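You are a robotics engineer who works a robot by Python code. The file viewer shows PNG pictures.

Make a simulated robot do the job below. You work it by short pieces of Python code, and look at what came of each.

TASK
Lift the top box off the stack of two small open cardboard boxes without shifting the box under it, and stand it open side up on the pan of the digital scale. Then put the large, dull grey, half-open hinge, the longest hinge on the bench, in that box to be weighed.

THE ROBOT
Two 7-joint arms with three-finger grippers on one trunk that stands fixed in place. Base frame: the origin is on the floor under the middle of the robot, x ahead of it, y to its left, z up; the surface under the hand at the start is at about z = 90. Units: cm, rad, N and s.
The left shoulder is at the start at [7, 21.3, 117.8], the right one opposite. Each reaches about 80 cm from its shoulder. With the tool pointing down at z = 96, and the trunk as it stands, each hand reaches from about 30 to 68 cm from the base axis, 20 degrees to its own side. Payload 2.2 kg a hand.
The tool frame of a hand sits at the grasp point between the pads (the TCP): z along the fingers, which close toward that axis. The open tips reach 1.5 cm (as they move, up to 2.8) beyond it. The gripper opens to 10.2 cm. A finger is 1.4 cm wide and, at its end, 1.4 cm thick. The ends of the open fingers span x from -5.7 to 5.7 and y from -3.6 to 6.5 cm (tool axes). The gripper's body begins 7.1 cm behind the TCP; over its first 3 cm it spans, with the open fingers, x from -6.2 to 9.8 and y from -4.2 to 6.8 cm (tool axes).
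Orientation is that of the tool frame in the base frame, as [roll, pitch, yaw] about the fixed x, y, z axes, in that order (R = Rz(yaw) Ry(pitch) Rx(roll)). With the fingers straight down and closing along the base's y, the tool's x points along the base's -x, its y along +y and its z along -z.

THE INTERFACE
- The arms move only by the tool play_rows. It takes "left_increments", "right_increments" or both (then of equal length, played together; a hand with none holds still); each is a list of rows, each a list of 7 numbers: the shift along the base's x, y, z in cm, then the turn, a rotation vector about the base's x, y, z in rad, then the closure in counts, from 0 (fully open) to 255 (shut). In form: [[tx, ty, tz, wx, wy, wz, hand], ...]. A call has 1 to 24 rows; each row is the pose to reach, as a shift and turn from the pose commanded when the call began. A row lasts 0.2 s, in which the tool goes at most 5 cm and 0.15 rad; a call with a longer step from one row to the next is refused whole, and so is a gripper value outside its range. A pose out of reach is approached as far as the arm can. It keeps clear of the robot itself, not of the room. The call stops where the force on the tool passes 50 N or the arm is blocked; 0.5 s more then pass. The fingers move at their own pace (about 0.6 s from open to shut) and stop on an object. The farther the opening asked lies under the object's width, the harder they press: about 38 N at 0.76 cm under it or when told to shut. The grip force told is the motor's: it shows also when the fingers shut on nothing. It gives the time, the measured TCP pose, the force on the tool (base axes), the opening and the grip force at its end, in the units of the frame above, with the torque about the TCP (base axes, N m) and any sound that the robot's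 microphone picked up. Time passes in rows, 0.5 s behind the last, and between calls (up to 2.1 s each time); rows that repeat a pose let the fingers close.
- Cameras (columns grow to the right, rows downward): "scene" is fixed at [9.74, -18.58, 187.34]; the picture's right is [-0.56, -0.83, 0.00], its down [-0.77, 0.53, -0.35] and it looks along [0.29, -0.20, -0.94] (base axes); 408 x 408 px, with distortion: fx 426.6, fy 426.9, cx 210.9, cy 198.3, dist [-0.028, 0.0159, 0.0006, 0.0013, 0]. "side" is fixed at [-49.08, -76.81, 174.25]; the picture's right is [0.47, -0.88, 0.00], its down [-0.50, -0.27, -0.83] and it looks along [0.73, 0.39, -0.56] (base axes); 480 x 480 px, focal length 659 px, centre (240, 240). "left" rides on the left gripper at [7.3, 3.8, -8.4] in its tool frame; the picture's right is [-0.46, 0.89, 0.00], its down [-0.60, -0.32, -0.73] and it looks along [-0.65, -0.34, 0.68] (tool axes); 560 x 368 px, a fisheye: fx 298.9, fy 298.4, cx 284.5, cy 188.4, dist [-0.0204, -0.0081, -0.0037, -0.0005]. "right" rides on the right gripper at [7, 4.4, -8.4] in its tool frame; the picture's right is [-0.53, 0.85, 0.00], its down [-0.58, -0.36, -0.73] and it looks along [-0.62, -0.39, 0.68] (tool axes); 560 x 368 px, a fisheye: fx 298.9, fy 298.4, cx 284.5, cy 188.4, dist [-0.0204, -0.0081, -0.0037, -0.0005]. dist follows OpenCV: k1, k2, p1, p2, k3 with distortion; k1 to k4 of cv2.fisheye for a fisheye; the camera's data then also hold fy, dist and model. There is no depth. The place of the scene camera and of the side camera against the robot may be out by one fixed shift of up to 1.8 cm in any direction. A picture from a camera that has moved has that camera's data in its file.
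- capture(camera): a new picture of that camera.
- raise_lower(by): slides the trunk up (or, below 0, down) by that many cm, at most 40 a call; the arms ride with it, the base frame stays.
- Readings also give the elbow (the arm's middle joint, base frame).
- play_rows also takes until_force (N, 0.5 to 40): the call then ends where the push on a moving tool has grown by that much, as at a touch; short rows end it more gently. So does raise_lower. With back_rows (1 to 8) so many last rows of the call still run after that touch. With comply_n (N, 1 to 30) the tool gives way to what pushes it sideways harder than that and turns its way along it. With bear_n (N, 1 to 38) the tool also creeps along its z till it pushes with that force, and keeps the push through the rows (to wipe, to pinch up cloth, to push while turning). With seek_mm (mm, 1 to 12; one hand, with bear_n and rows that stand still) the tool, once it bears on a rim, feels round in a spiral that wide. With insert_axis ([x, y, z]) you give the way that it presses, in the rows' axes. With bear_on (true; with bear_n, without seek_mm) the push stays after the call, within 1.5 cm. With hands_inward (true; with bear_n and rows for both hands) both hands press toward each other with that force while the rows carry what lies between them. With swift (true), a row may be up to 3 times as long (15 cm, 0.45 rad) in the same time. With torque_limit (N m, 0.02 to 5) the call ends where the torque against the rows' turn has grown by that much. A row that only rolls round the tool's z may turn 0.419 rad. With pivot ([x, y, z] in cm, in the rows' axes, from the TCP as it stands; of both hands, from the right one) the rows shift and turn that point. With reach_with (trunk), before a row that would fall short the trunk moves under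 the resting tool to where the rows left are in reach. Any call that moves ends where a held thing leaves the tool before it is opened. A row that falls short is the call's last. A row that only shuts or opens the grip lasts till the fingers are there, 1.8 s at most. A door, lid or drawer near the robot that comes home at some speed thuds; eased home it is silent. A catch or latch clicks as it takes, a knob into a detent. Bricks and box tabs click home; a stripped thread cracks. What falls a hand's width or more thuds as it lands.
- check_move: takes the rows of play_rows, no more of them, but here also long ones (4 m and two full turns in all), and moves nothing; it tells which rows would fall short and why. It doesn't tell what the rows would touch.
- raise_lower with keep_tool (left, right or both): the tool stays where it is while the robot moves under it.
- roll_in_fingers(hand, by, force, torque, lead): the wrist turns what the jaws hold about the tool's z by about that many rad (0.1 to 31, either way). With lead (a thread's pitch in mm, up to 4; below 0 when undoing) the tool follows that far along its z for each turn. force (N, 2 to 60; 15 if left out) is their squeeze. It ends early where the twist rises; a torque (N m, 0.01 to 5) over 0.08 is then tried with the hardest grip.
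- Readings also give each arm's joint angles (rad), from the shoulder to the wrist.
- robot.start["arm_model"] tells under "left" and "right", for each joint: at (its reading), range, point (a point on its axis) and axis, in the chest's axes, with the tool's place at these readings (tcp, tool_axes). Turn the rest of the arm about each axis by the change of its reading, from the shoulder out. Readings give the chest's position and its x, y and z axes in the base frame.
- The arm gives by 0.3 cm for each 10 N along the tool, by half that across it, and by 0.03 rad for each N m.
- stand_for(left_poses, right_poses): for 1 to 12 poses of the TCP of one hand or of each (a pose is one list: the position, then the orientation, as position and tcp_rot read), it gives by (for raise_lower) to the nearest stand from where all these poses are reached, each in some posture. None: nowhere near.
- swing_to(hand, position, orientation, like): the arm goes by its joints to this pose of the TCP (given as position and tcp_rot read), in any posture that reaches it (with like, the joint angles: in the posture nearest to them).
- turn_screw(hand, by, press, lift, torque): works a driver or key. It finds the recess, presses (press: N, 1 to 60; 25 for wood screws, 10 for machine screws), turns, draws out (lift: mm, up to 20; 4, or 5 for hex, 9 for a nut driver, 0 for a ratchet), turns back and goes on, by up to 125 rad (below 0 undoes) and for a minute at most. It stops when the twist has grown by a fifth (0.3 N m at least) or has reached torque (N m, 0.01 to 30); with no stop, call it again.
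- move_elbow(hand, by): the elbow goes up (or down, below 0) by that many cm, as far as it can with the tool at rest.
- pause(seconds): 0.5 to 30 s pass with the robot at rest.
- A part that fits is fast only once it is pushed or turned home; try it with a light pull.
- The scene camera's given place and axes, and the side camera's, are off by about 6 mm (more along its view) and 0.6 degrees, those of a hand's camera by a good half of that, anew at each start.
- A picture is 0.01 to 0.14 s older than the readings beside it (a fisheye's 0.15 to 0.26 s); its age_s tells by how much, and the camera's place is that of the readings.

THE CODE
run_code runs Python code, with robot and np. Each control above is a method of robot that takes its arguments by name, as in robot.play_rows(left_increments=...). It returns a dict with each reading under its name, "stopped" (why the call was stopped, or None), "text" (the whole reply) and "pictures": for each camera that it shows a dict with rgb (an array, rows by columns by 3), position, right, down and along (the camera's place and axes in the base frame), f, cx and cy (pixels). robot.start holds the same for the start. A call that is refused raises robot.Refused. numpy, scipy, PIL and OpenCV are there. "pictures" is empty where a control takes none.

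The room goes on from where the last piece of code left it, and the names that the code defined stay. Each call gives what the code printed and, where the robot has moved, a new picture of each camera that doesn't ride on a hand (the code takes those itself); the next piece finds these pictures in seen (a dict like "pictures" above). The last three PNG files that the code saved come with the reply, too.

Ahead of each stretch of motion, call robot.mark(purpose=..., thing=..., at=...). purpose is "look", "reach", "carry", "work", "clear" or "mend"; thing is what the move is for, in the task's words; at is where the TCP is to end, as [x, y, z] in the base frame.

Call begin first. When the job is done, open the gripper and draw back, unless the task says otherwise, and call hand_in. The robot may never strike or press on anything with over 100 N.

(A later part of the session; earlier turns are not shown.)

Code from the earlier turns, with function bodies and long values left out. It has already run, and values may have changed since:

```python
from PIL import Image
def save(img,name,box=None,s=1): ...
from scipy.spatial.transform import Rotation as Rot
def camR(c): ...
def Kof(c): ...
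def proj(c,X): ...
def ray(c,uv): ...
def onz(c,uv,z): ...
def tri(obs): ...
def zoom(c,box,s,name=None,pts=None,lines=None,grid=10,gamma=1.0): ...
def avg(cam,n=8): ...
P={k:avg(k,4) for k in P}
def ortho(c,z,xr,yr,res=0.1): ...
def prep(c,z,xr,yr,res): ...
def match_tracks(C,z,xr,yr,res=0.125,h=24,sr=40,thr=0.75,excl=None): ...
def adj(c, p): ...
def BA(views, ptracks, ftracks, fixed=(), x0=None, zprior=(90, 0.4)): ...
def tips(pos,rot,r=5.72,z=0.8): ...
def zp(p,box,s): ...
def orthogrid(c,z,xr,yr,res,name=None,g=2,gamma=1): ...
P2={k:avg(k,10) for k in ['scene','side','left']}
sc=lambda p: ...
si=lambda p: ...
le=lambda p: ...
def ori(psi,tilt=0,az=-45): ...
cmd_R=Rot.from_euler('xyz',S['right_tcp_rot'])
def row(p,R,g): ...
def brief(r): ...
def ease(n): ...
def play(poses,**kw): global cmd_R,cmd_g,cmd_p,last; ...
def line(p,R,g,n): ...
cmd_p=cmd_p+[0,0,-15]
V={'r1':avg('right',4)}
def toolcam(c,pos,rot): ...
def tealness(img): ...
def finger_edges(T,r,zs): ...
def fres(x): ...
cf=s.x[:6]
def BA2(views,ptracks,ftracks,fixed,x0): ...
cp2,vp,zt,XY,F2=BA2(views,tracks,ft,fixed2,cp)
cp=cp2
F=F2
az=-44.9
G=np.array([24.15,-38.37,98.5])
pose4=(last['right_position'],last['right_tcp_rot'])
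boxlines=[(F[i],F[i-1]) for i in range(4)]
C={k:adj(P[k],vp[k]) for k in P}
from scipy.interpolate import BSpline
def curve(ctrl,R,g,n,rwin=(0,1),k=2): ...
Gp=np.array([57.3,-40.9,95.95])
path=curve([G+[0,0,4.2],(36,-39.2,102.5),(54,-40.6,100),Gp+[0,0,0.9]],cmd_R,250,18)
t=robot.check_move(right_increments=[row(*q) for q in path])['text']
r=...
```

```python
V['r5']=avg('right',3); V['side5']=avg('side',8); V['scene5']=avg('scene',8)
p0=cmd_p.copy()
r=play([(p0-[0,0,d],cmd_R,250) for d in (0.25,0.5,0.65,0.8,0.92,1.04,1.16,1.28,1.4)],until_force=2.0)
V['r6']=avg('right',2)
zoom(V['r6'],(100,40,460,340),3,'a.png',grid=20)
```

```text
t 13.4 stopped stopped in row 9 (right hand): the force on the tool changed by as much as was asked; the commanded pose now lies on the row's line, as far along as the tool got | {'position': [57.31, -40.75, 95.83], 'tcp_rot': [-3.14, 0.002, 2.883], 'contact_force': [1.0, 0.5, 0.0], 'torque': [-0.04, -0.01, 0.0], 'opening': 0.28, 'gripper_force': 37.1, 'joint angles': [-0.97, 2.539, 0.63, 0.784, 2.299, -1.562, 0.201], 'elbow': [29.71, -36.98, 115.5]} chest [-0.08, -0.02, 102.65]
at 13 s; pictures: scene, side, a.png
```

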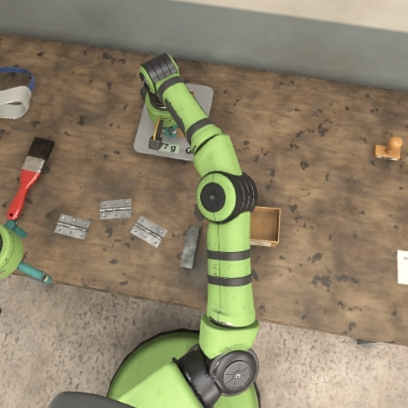

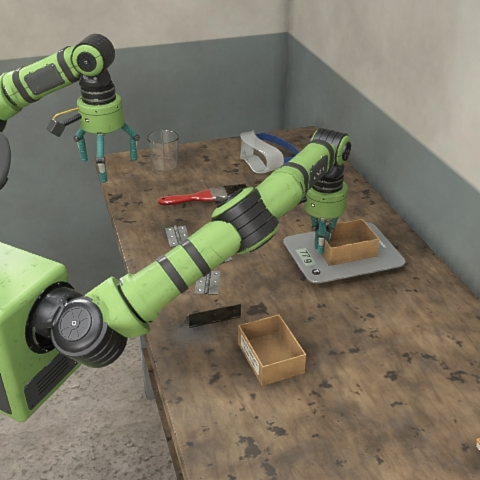

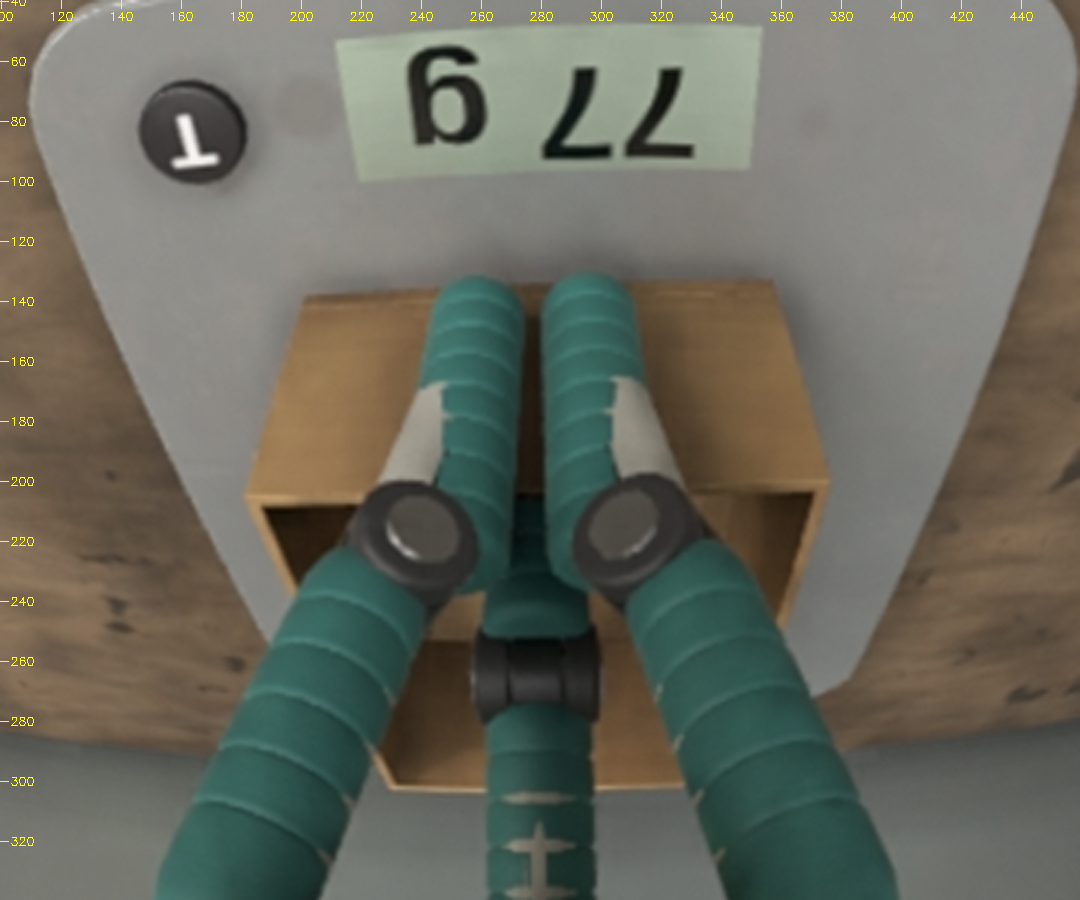

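```python
C['scene']=adj(P2['scene'],cp['scene']); C['side']=adj(V['side5'],cp['side']); C['left']=adj(P2['left'],vp['left'])
R2=adj(V['r2'],vp['r2']); L2=adj(V['left2'],vp['l2']); R1=adj(V['r1'],vp['r1'])
r2=lambda p:(R2,zp(p,(120,0),4)); l2=lambda p:(L2,zp(p,(0,0),2)); s5=lambda p:(C['side'],zp(p,(170,190),5))
H={}
for k,o in dict(fn=[sc((160,828)),si((128,345)),le((516,158)),l2((121,129))],ff=[sc((295,158)),le((496,872)),r2((1226,399)),l2((134,250))],
  tn=[si((172,322)),le((153,235)),l2((57,151))],tf=[le((164,966)),r2((1140,473)),s5((354,570)),l2((81,271))],
  kn=[sc((375,860)),si((180,512)),le((295,148))],kf=[r2((1096,395)),s5((353,636))],
  h1=[sc((361,257)),le((411,780)),r2((1191,348))],h2=[sc((310,496)),le((409,527)),r2((1223,198))],h3=[sc((264,743)),le((428,250)),r2((1252,37))]).items():
    H[k],e=tri(o); print(k,H[k],e)
for a,b in [('fn','ff'),('tn','tf'),('h3','h1')]:
    d=H[b]-H[a]; print(np.linalg.norm(d),np.degrees(np.arctan2(d[1],d[0])))
hl=[(H['fn'],H['ff']),(H['tn'],H['tf']),(H['kn'],H['kf']),(H['kn'],H['tn']),(H['kf'],H['tf'])]
zoom(R2,(370,0,470,130),8,'a.png',lines=hl,gamma=0.6)
zoom(L2,(10,50,90,145),10,'b.png',lines=hl,gamma=0.6)
zoom(C['side'],(178,295,250,335),14,'c.png',lines=hl,gamma=0.6)
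```

```text
fn [ 29.118 -24.732  90.111] [array([ 0.1, -0.3]), array([-0.5,  0.2]), array([0.2, 0.2]), array([-0.2,  0.1])]
ff [ 36.117 -31.76   90.171] [array([0.1, 0.3]), array([-0.2, -0.1]), array([-0.1, -0.1]), array([0.4, 0.7])]
tn [ 26.726 -27.102  93.393] [array([ 0.2, -0.1]), array([ 0., -0.]), array([-0. , -0.2])]
tf [ 33.795 -34.136  93.401] [array([ 0.3, -0.2]), array([-0.2, -0.3]), array([-0.2,  0.2]), array([-0.2,  0.9])]
kn [ 26.853 -26.943  90.319] [array([0.3, 0.1]), array([-0. , -0.2]), array([0.2, 0.1])]
kf [ 33.873 -34.144  90.173] [array([-0.2, -0.6]), array([ 0.2, -0.2])]
h1 [ 34.359 -31.741  90.255] [array([ 0.1, -0. ]), array([ 0. , -0.1]), array([0.1, 0.2])]
h2 [ 31.766 -29.15   90.295] [array([0.3, 0.1]), array([ 0.2, -0.1]), array([0.5, 0.4])]
h3 [ 29.194 -26.541  90.14 ] [array([-0. ,  0.2]), array([0. , 0.4]), array([-0.1, -0.1])]
9.918854959677278 -45.12078856600225
9.97223565065946 -44.8559002143233
7.3301342207510025 -45.19089500367296
at 13 s; pictures: a.png, b.png, c.png
```

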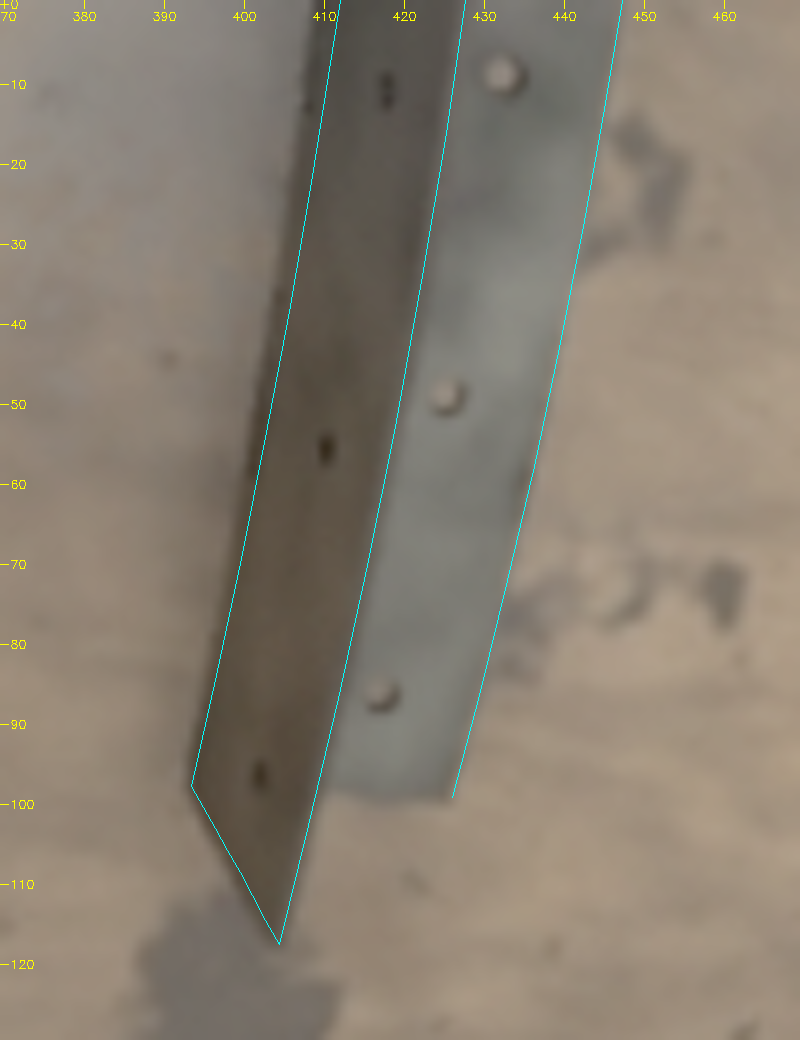

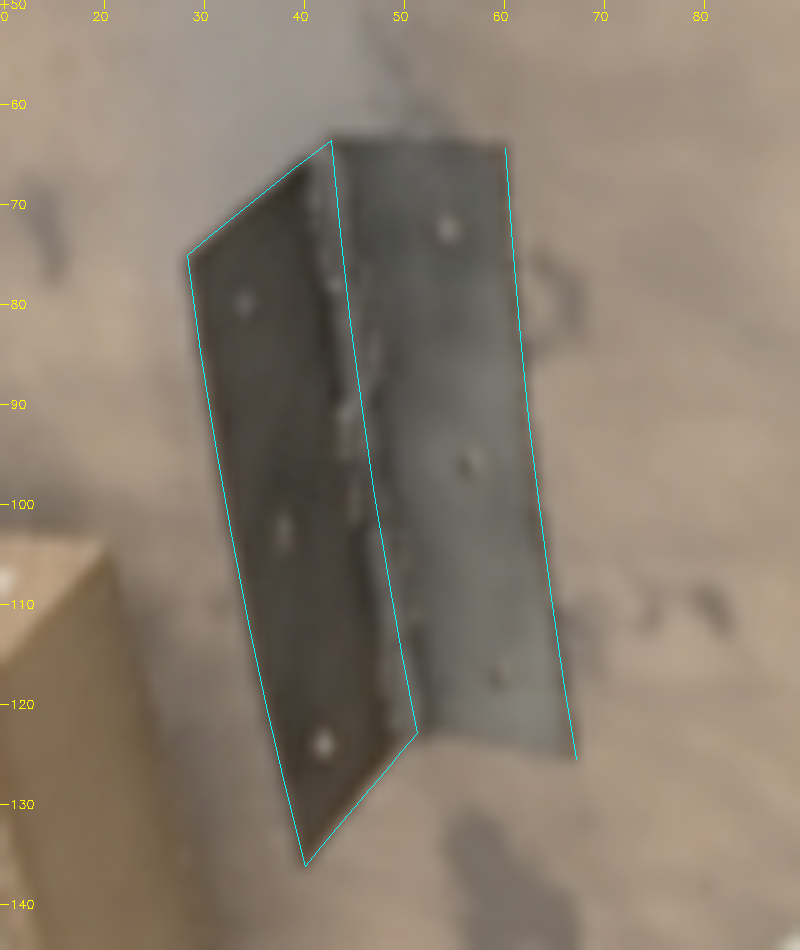

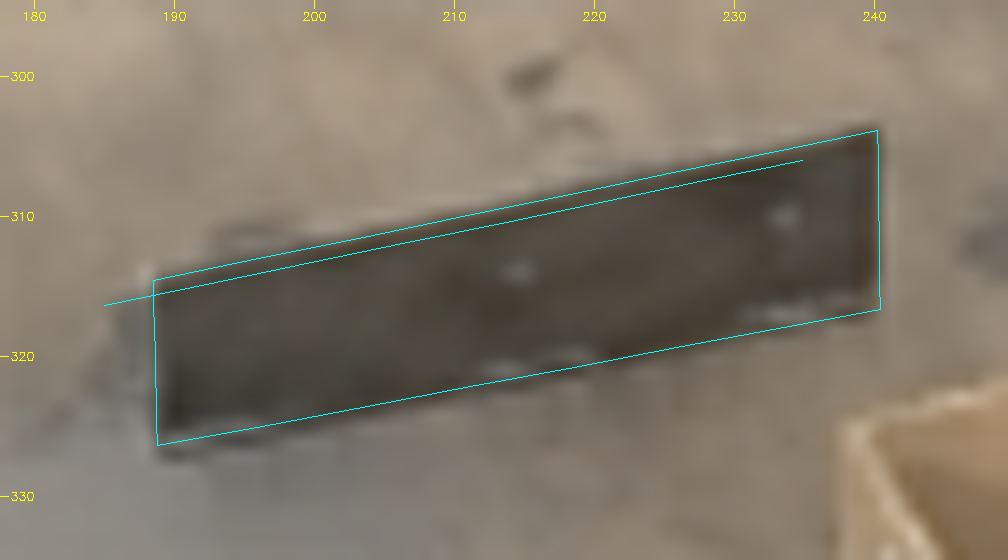

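```python
u=np.array([1,-1,0])/np.sqrt(2); v=np.array([1,1,0])/np.sqrt(2)
Rh=ori(-45,13); Gh=np.array([30.27,-30.62,93.8])-0.27*v-0.1*u
cmd_R=ori(az+30)
pb=cmd_p.copy(); up=pb+[0,0,4.4]-0.45*u
path1=[(pb,cmd_R,168)]+line(up,cmd_R,168,5)
hov=Gh+[0,0,4.2]
t=robot.check_move(right_increments=[row(*q) for q in path1]+[row((42,-35,102),ori(-30,6),168),row(hov,Rh,168),row(Gh,Rh,168)])['text']; print(t)
if 'every row' in t:
    robot.mark(purpose='clear',thing='top box on the pan of the digital scale',at=[float(x) for x in up])
    r=play(path1)
    V['r7']=avg('right',3); pose7=(last['right_position'],last['right_tcp_rot'])
    zoom(V['r7'],(100,0,460,300),3,'a.png',grid=20)
    if r['stopped'] is None and r['right_position'][2]>99.8:
        robot.mark(purpose='reach',thing='large dull grey half-open hinge',at=[float(x) for x in Gh])
        path=curve([(50,-38,101.8),hov+[1.0,-0.3,3.8],hov],Rh,168,16,rwin=(0.05,0.9))
        r=play(path)
```

```text
every row is in reach
t 15.4 stopped None | {'position': [57.08, -40.5, 100.14], 'tcp_rot': [-3.14, 0.002, 2.883], 'contact_force': [-0.6, 0.0, 0.8], 'torque': [0.0, -0.01, -0.06], 'opening': 3.28, 'gripper_force': 0.0, 'joint angles': [-0.972, 2.56, 0.782, 0.661, 2.196, -1.714, 0.187], 'elbow': [29.67, -35.94, 115.85]} chest [-0.07, -0.01, 102.6]
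t 19.1 stopped None | {'position': [30.06, -30.94, 97.98], 'tcp_rot': [-3.14, 0.227, 2.359], 'contact_force': [0.0, -0.4, 0.0], 'torque': [0.01, 0.01, 0.02], 'opening': 3.28, 'gripper_force': 0.1, 'joint angles': [0.016, 1.934, 0.564, 2.412, 2.016, -1.689, 1.733], 'elbow': [9.25, -49.15, 114.62]} chest [0.07, 0.02, 102.58]
at 19 s; pictures: scene, side, a.png
```

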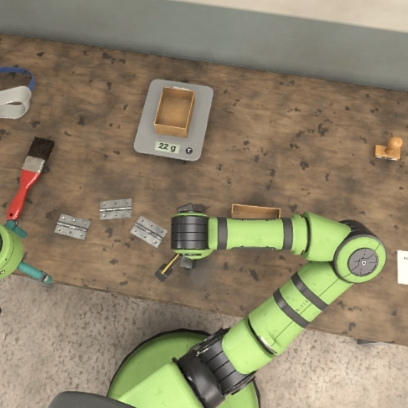

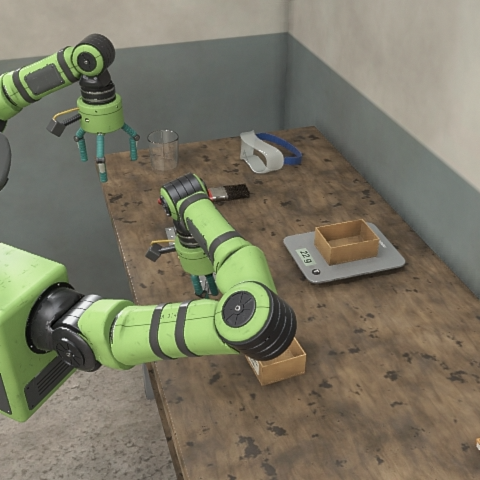

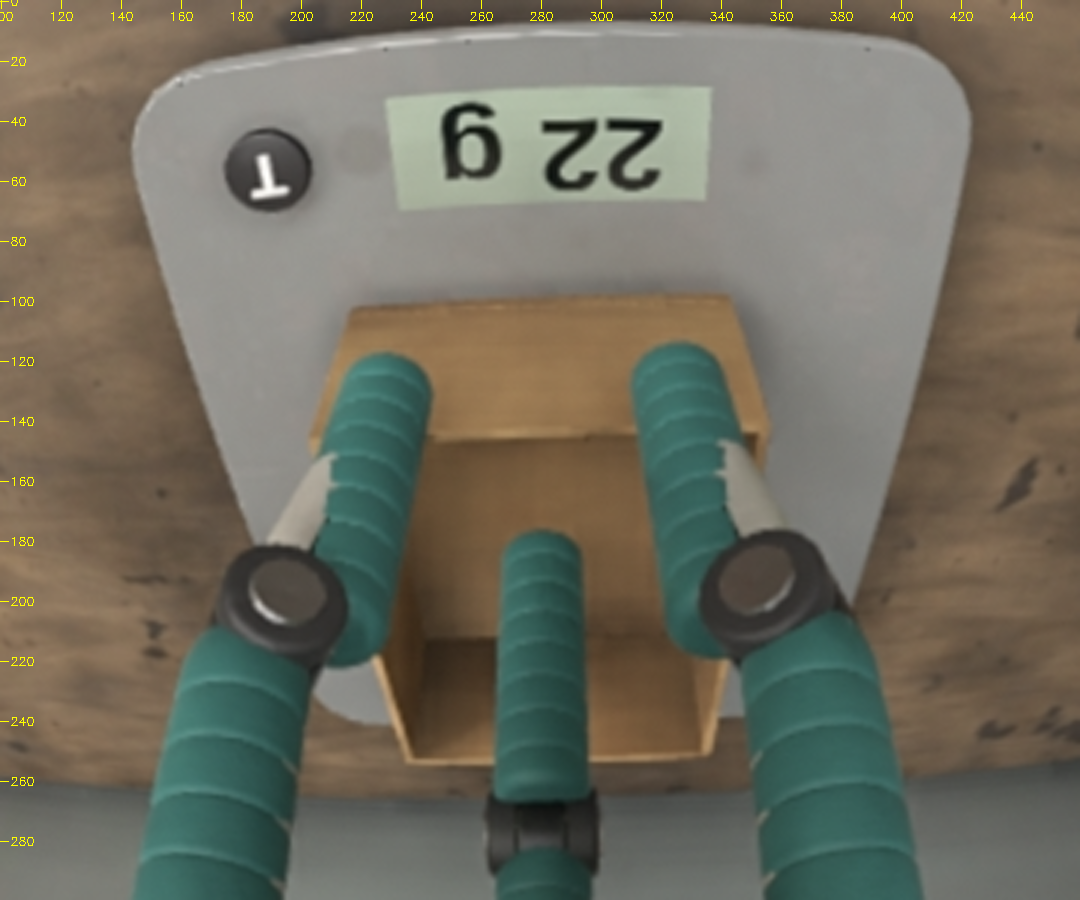

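```python
V['r8']=avg('right',4); pose8=(last['right_position'],last['right_tcp_rot'])
V['side8']=avg('side',8); V['scene8']=avg('scene',8); V['left8']=avg('left',4)
zoom(adj(V['r8'],vp['r2']),(130,0,430,260),4,'a.png',lines=hl,grid=20,gamma=0.7,pts=[H['h1'],H['h2'],H['h3']])
Fb=F+(pb-np.array(pose4[0])); bl=[(Fb[i],Fb[i-1]) for i in range(4)]; print(Fb,Fb.mean(0))
Image.fromarray(np.hstack([zoom(adj(V['scene8'],cp['scene']),(140,75,210,150),9,lines=bl),zoom(adj(V['side8'],cp['side']),(305,205,390,280),9,lines=bl)])).save('b.png')
zoom(adj(V['left8'],vp['l2']),(0,40,110,170),8,'c.png',lines=hl,gamma=0.7,pts=tips(np.array(pose8[0]),pose8[1],2.35,2.6))
print(robot.check_move(right_increments=[row(Gh,Rh,168)])['text'])
print(robot.check_move(right_increments=[row(Gh-[2,0,0],Rh,168)])['text'])
```

```text
[[ 67.727 -45.942  96.363]
 [ 62.27  -51.454  96.359]
 [ 54.65  -43.847  96.292]
 [ 60.136 -38.291  96.321]] [ 61.196 -44.883  96.334]
every row is in reach
right hand would fall short: row 1 (row 1: joint 4 at its end (1 is at the shoulder); short by 1.7 cm and 0.0 rad; the last pose is in reach with the trunk moved by -5.0 cm; with reach_with the robot looks for a place from which the rows are in reach)
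at 19 s; pictures: scene, side, a.png, b.png, c.png
```

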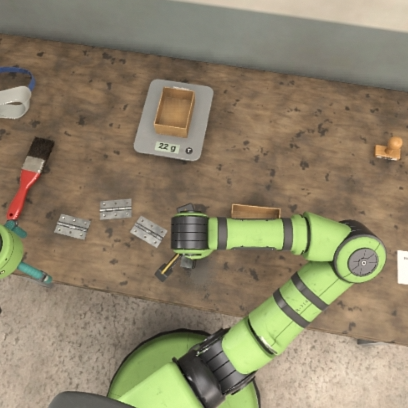

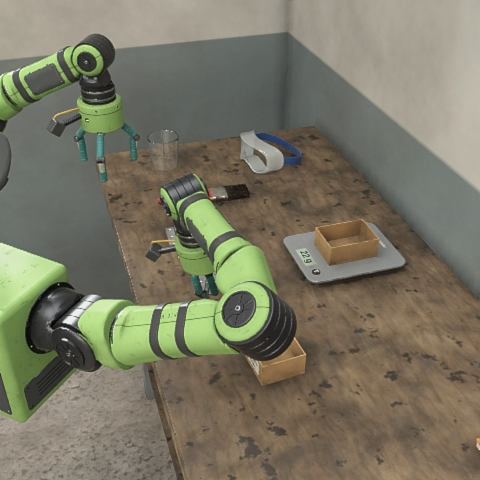

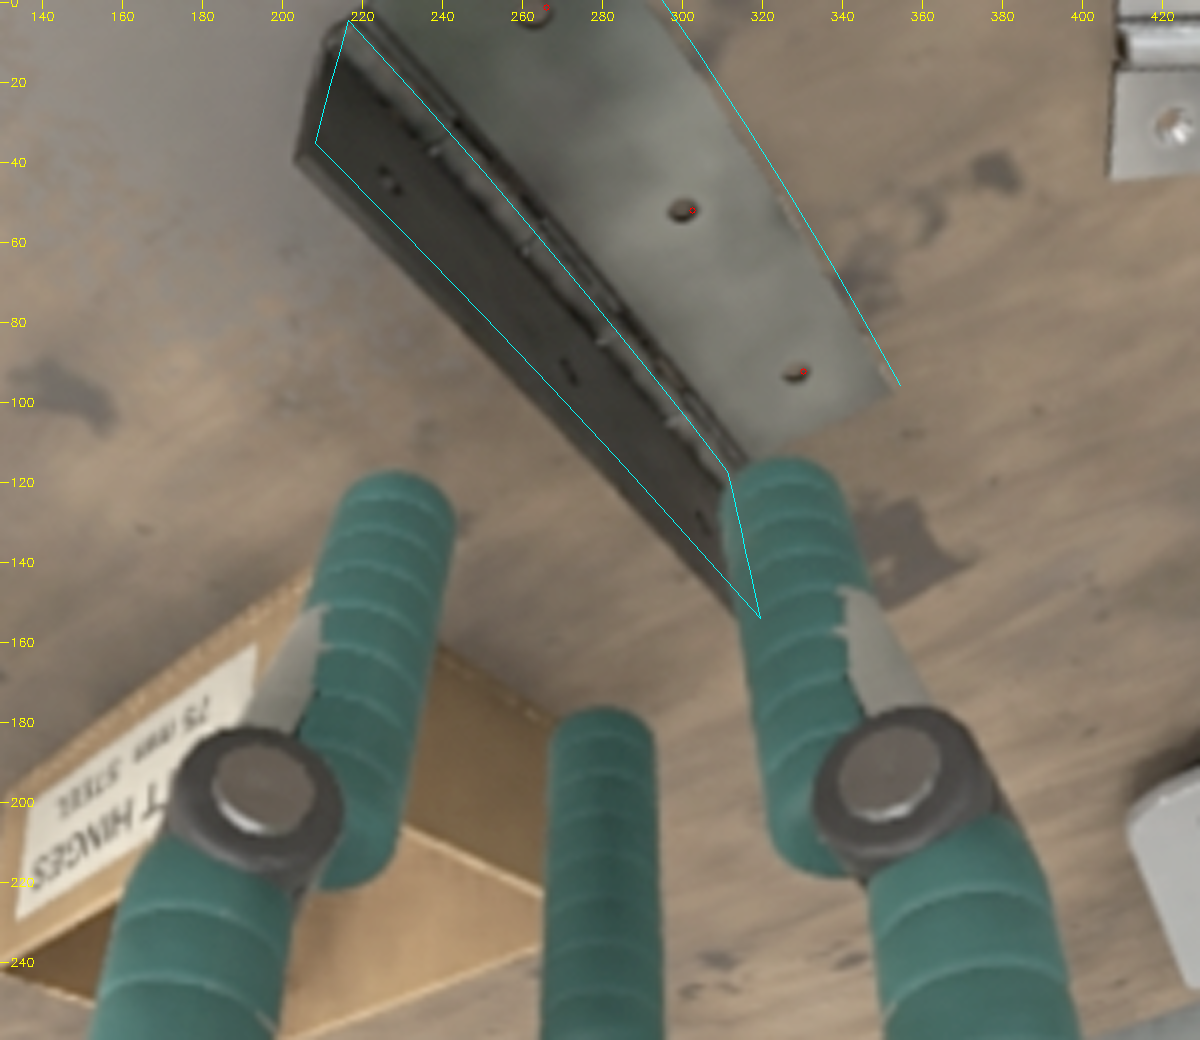

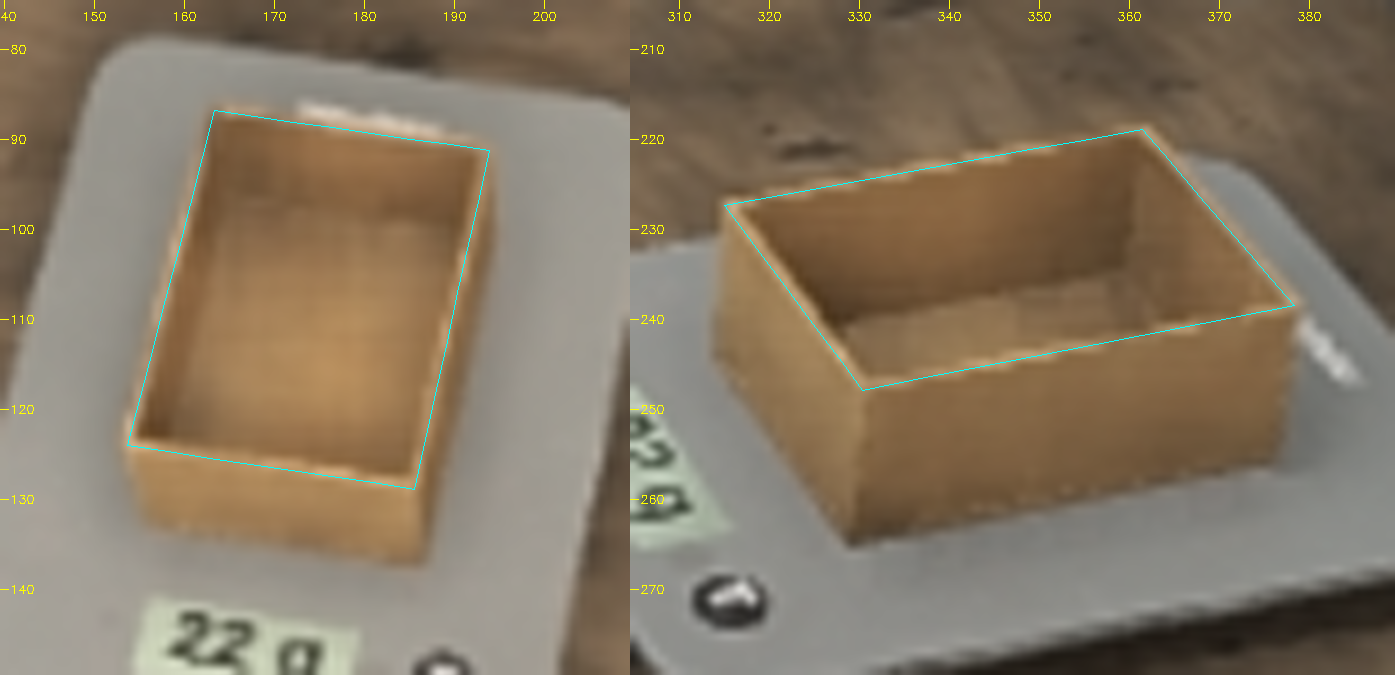

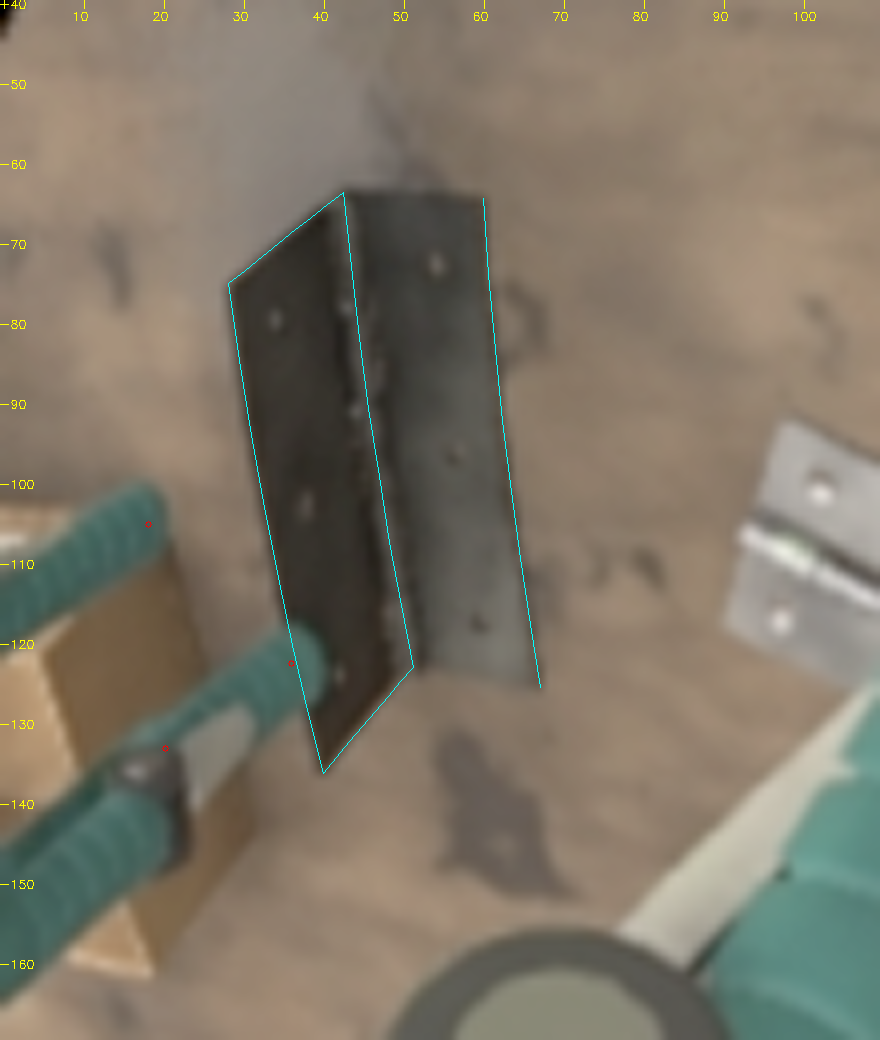

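```python
for q in (cf,vp['r2']):
    c=adj(V['r8'],q)
    for p in [(297,155),(500,350),(720,590)]:
        d=onz(c,zp(p,(130,0),4),93.4)-np.array([30.27,-30.62,93.4]); print(round(d@u,2),round(d@v,2),end=' | ')
    print()
Gh=np.array([30.27,-30.62,93.8])-0.45*v-0.05*u
robot.mark(purpose='reach',thing='large dull grey half-open hinge',at=[float(x) for x in Gh])
r=play(line(Gh,Rh,168,6))
V['r9']=avg('right',2)
if r['stopped'] is None and np.linalg.norm(r['right_contact_force'])<3 and np.linalg.norm(np.array(r['right_position'])-Gh)<0.4:
    r=play([(Gh,Rh,212),(Gh,Rh,250)])
V['r10']=avg('right',3); pose10=(last['right_position'],last['right_tcp_rot']); print(Gh)
zoom(V['r9'],(130,0,430,260),4,'a.png',grid=20,gamma=0.7)
zoom(V['r10'],(130,0,430,260),4,'b.png',grid=20,gamma=0.7)
zoom(adj(avg('left',3),vp['l2']),(0,40,110,170),8,'c.png',lines=hl,gamma=0.7)
```

```text
-4.84 -0.44 | -1.34 -0.35 | 4.3 -0.36 | 
-5.01 -0.24 | -1.56 -0.15 | 3.99 -0.18 | 
t 20.7 stopped None | {'position': [29.94, -30.87, 93.81], 'tcp_rot': [-3.137, 0.225, 2.358], 'contact_force': [0.1, -0.2, 0.5], 'torque': [0.0, 0.0, 0.02], 'opening': 3.28, 'gripper_force': 0.1, 'joint angles': [-0.024, 1.868, 0.48, 2.503, 1.888, -1.639, 1.787], 'elbow': [9.75, -49.74, 112.74]} chest [0.06, 0.03, 102.58]
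t 21.8 stopped None | {'position': [29.92, -30.87, 93.78], 'tcp_rot': [-3.137, 0.225, 2.358], 'contact_force': [-0.4, 0.4, -0.2], 'mean force': [0.12, 0.25, 0.22], 'torque': [-0.01, -0.01, 0.02], 'opening': 0.31, 'gripper_force': 36.5, 'joint angles': [-0.024, 1.868, 0.48, 2.505, 1.887, -1.639, 1.787], 'elbow': [9.75, -49.74, 112.74]} chest [0.06, 0.03, 102.58]
[ 29.916 -30.903  93.8  ]
at 22 s; pictures: scene, side, a.png, b.png, c.png
```

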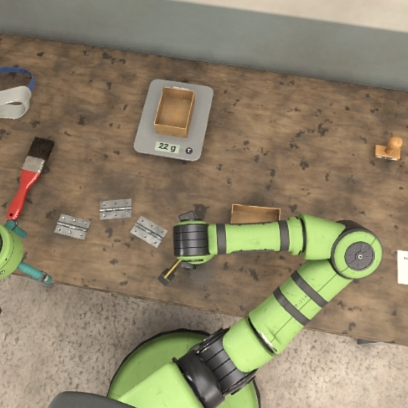

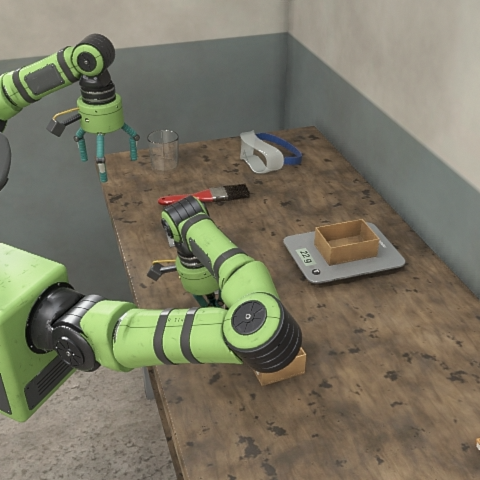

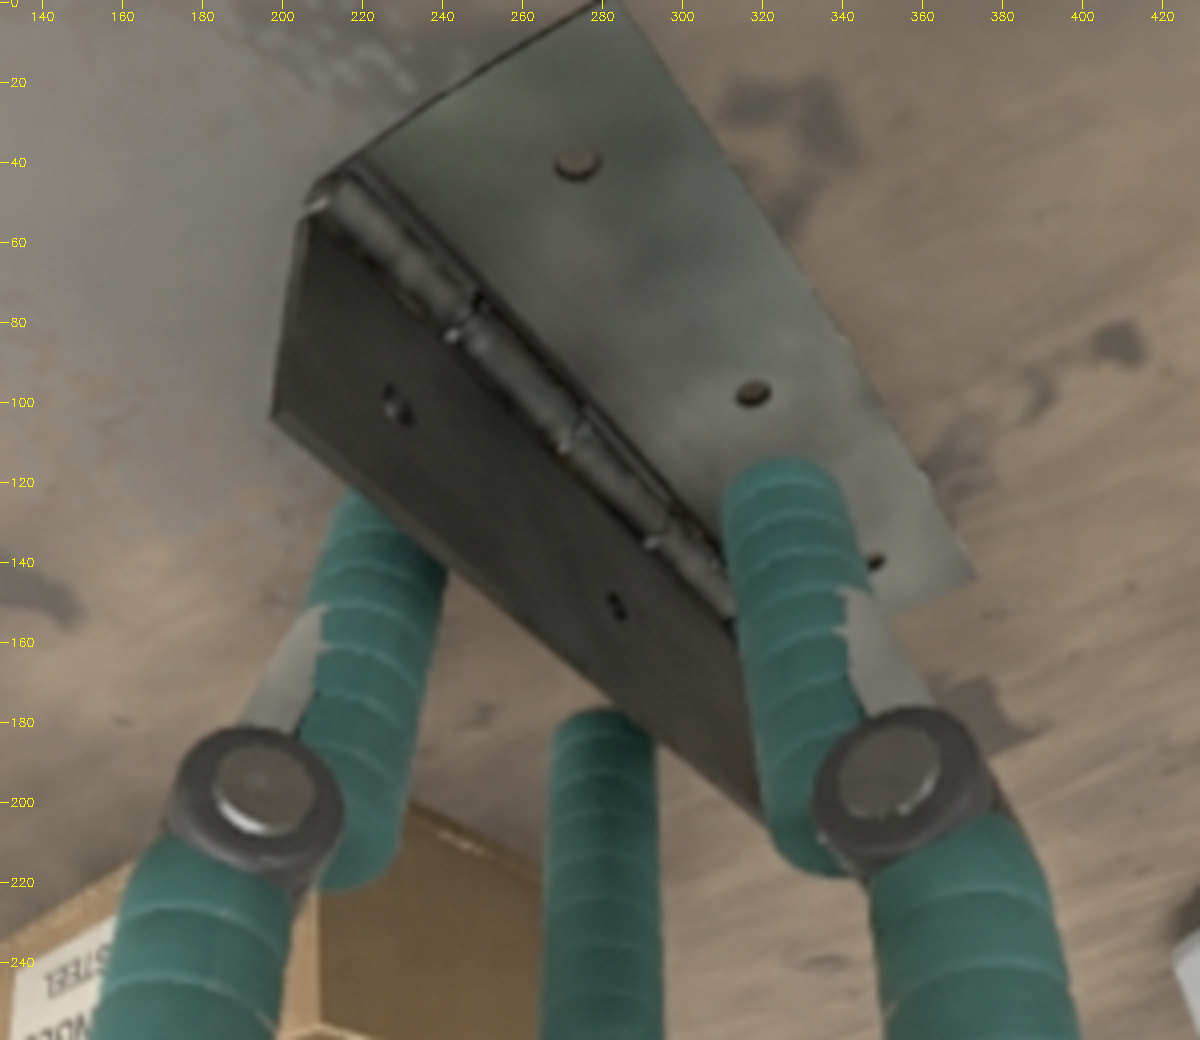

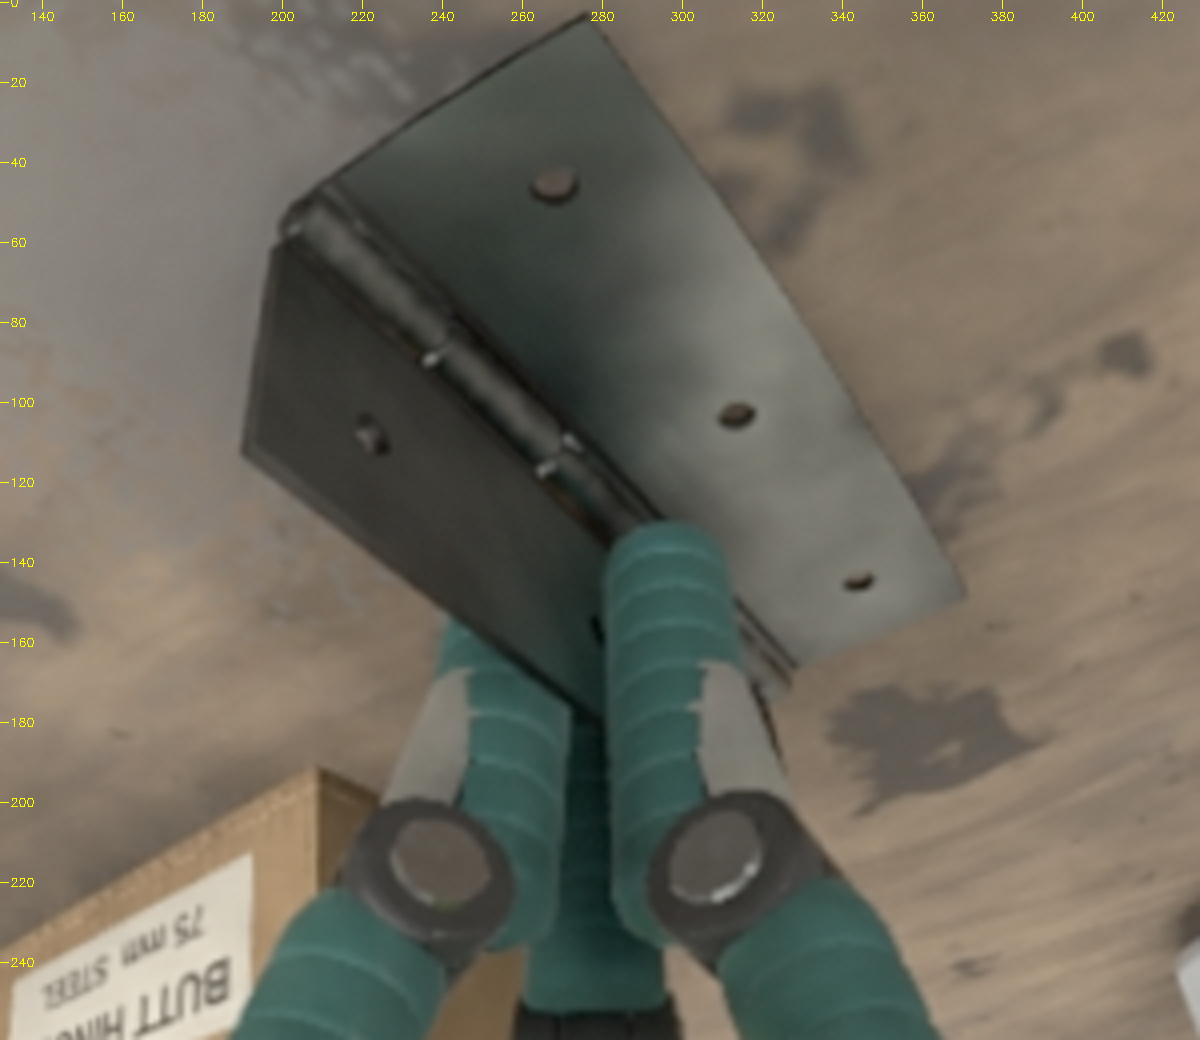

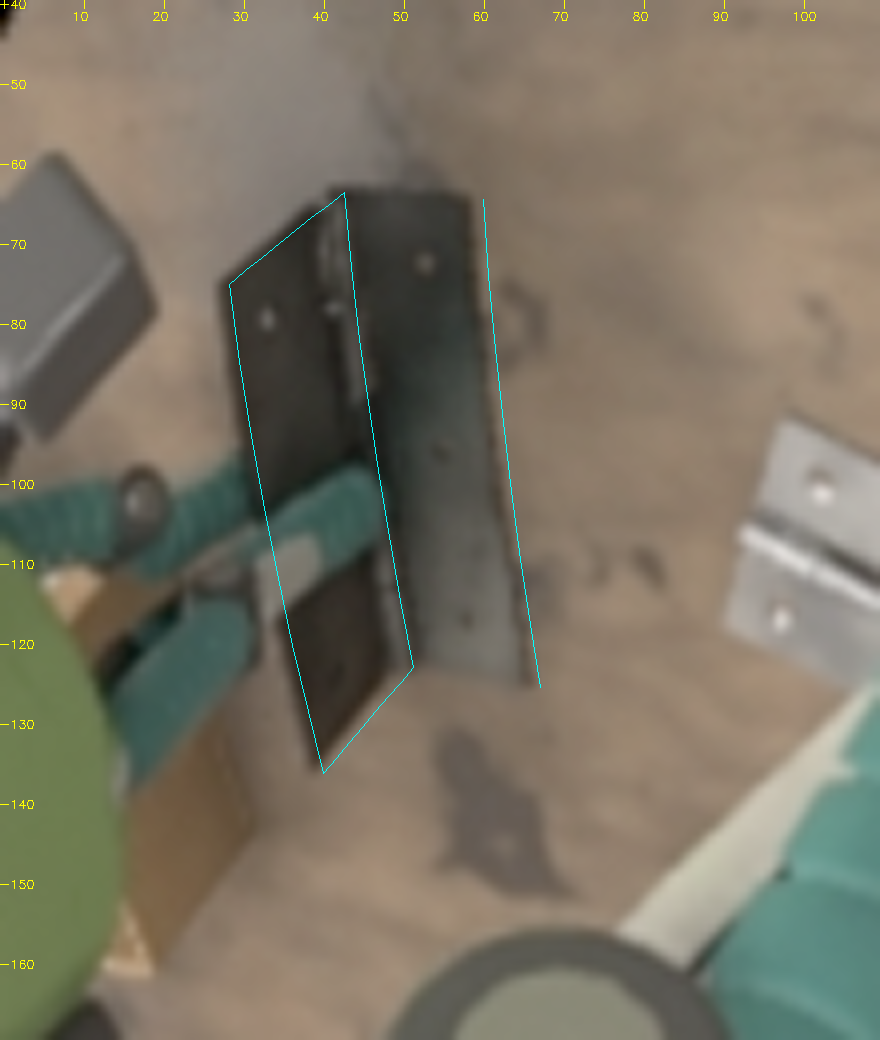

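```python
V['r10']=avg('right',4)
Bc=Fb.mean(0); Gt=np.array([Bc[0],Bc[1],95.8])-1.3*v-0.07*u; hv=Gt+[0,0,5.2]; print(Gt,hv)
for dz in (0,4,8):
    for ex in (0,3):
        print(dz,ex,robot.check_move(right_increments=[row(Gh+[0,0,8-dz],Rh,250),row(hv+[ex*.91,-ex*.42,-dz],Rh,250)])['text'][:140])
```

```text
[ 60.227 -45.753  95.8  ] [ 60.227 -45.753 101.   ]
0 0 every row is in reach
0 3 right hand would fall short: row 2 (row 2: joint 2 at its end (1 is at the shoulder); short by 2.8 cm and 0.0 rad; the last pose is in reach
4 0 every row is in reach
4 3 right hand would fall short: row 2 (row 2: joint 1, 2 at its end (1 is at the shoulder); short by 1.2 cm and 0.0 rad; the last pose is in re
8 0 every row is in reach
8 3 right hand would fall short: row 2 (row 2: joint 1, 2 at its end (1 is at the shoulder); short by 0.6 cm and 0.0 rad; another posture of the
at 22 s; pictures: scene, side
```

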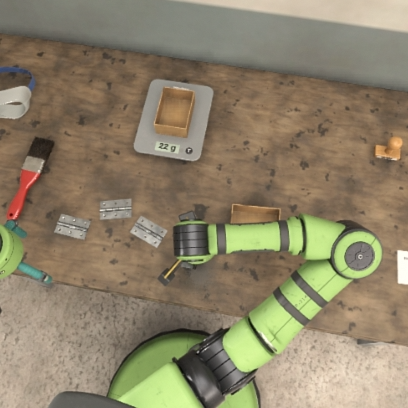

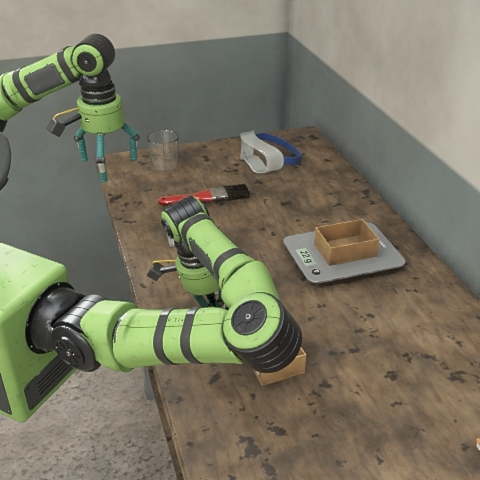

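```python
robot.mark(purpose='carry',thing='large dull grey hinge into the box on the scale',at=[float(x) for x in Gt])
r=robot.raise_lower(by=7); brief(r); last=r
cmd_p=cmd_p+[0,0,7]
V['r11']=avg('right',3)
zoom(V['r11'],(130,0,430,260),4,'a.png',grid=20,gamma=0.7)
```

```text
t 23.3 stopped None | {'position': [29.87, -30.84, 100.69], 'tcp_rot': [-3.135, 0.225, 2.358], 'contact_force': [0.5, -0.9, -1.6], 'torque': [0.0, -0.01, 0.01], 'opening': 0.26, 'gripper_force': 36.9, 'joint angles': [-0.038, 1.861, 0.489, 2.508, 1.881, -1.644, 1.792], 'elbow': [9.97, -49.85, 119.35]} chest [0.09, 0.05, 109.75]
at 23 s; pictures: scene, side, a.png
```

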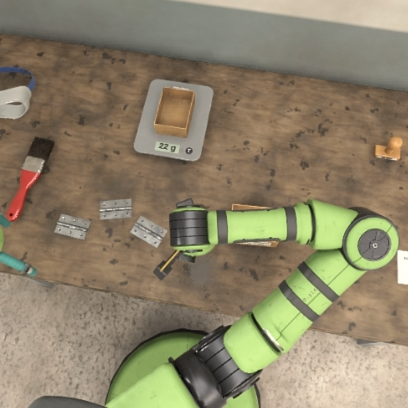

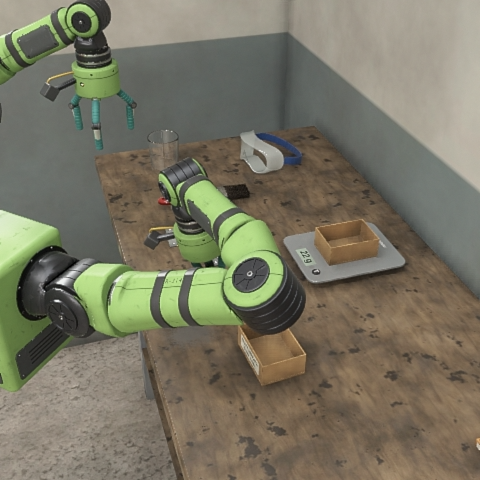

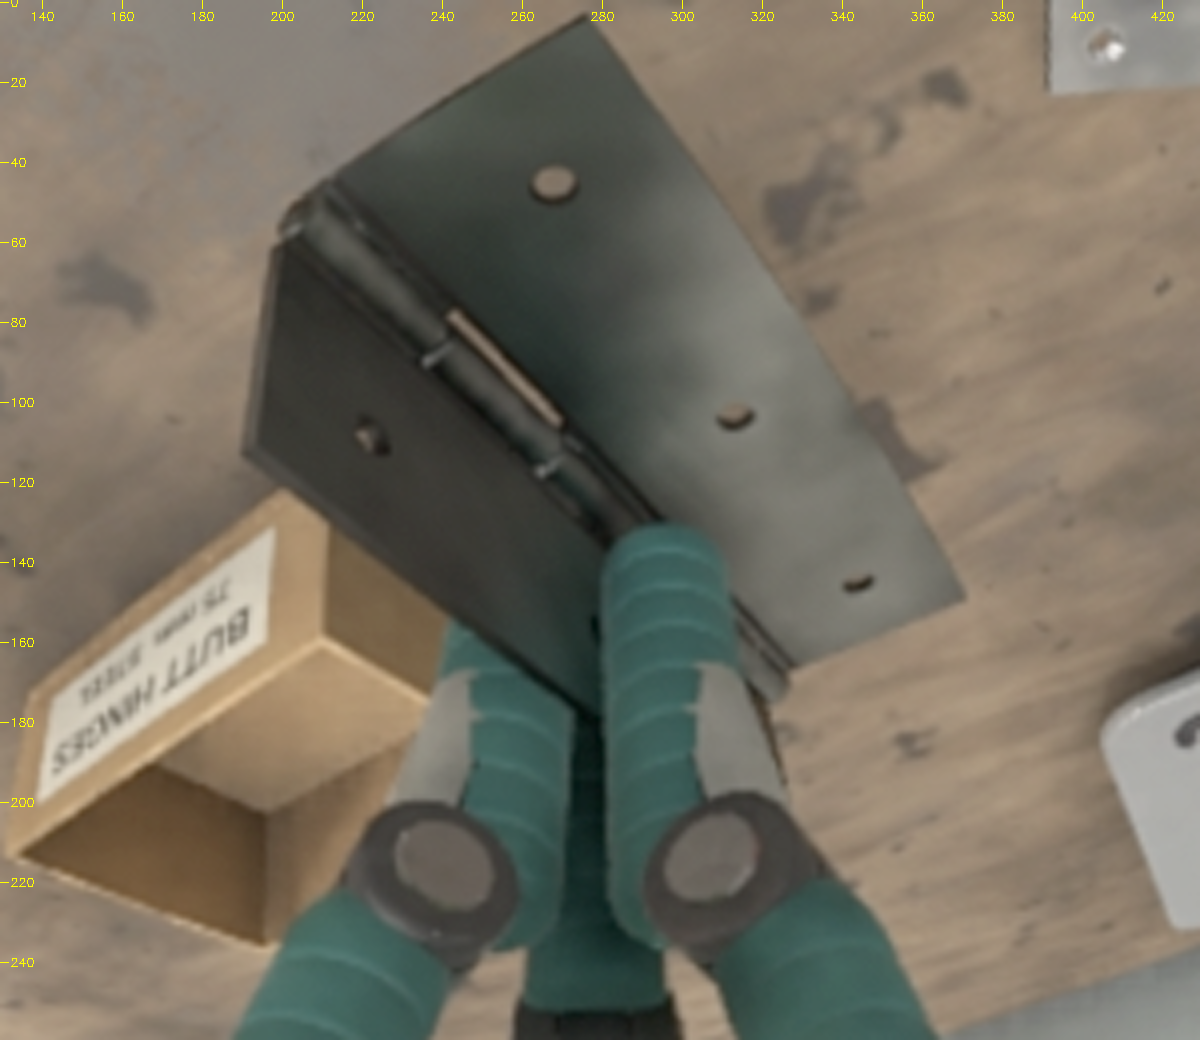

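```python
hv=Gt+[0,0,5.3]
path=curve([(36,-33.9,103.3),(57,-44.2,103.6),hv],Rh,250,16)
t=robot.check_move(right_increments=[row(*q) for q in path]+[row(Gt,Rh,250)])['text']; print(t)
if 'every row' in t:
    r=play(path)
```

```text
every row is in reach
t 24.7 stopped stopped in row 5 (right hand): the held thing left the tool; the commanded pose is now the measured one | {'position': [34.79, -33.29, 102.08], 'tcp_rot': [-3.139, 0.23, 2.358], 'contact_force': [-0.1, 0.0, 0.1], 'torque': [0.04, -0.01, -0.03], 'opening': 0.04, 'gripper_force': 3.1, 'joint angles': [-0.124, 1.941, 0.489, 2.306, 1.845, -1.587, 1.632], 'elbow': [11.15, -49.26, 121.48]} chest [0.06, 0.06, 109.75]
at 25 s; pictures: scene, side
```

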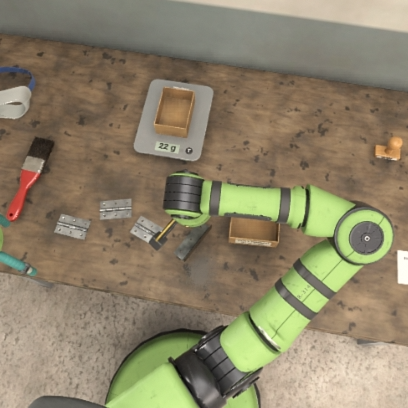

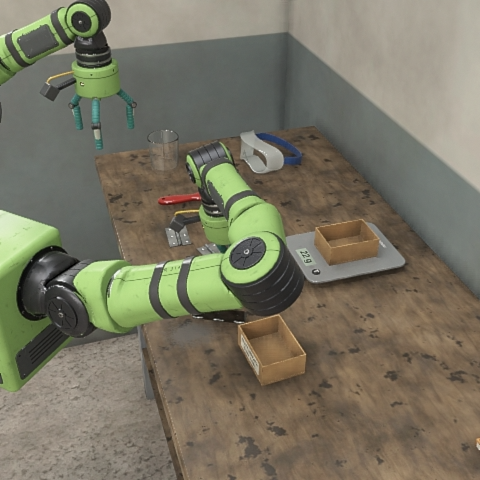

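```python
V['r12']=avg('right',6); pose12=(last['right_position'],last['right_tcp_rot']); V['side12']=avg('side',10); V['left12']=avg('left',6)
zoom(V['r12'],(130,0,430,260),4,'a.png',grid=20,gamma=0.7)
sh=np.array(pose12[0])-np.array(pose10[0])-0.3*v
hl2=[(a+sh,b+sh) for a,b in hl]
cs=adj(V['side12'],cp['side'])
Image.fromarray(np.hstack([zoom(cs,(305,195,390,275),9),zoom(cs,(305,195,390,275),9,lines=bl+hl2)])).save('b.png')
zoom(adj(V['r12'],cf),(130,0,430,260),4,'c.png',grid=20,gamma=0.7,lines=bl+hl2)
```

```text
at 25 s; pictures: a.png, b.png, c.png
```

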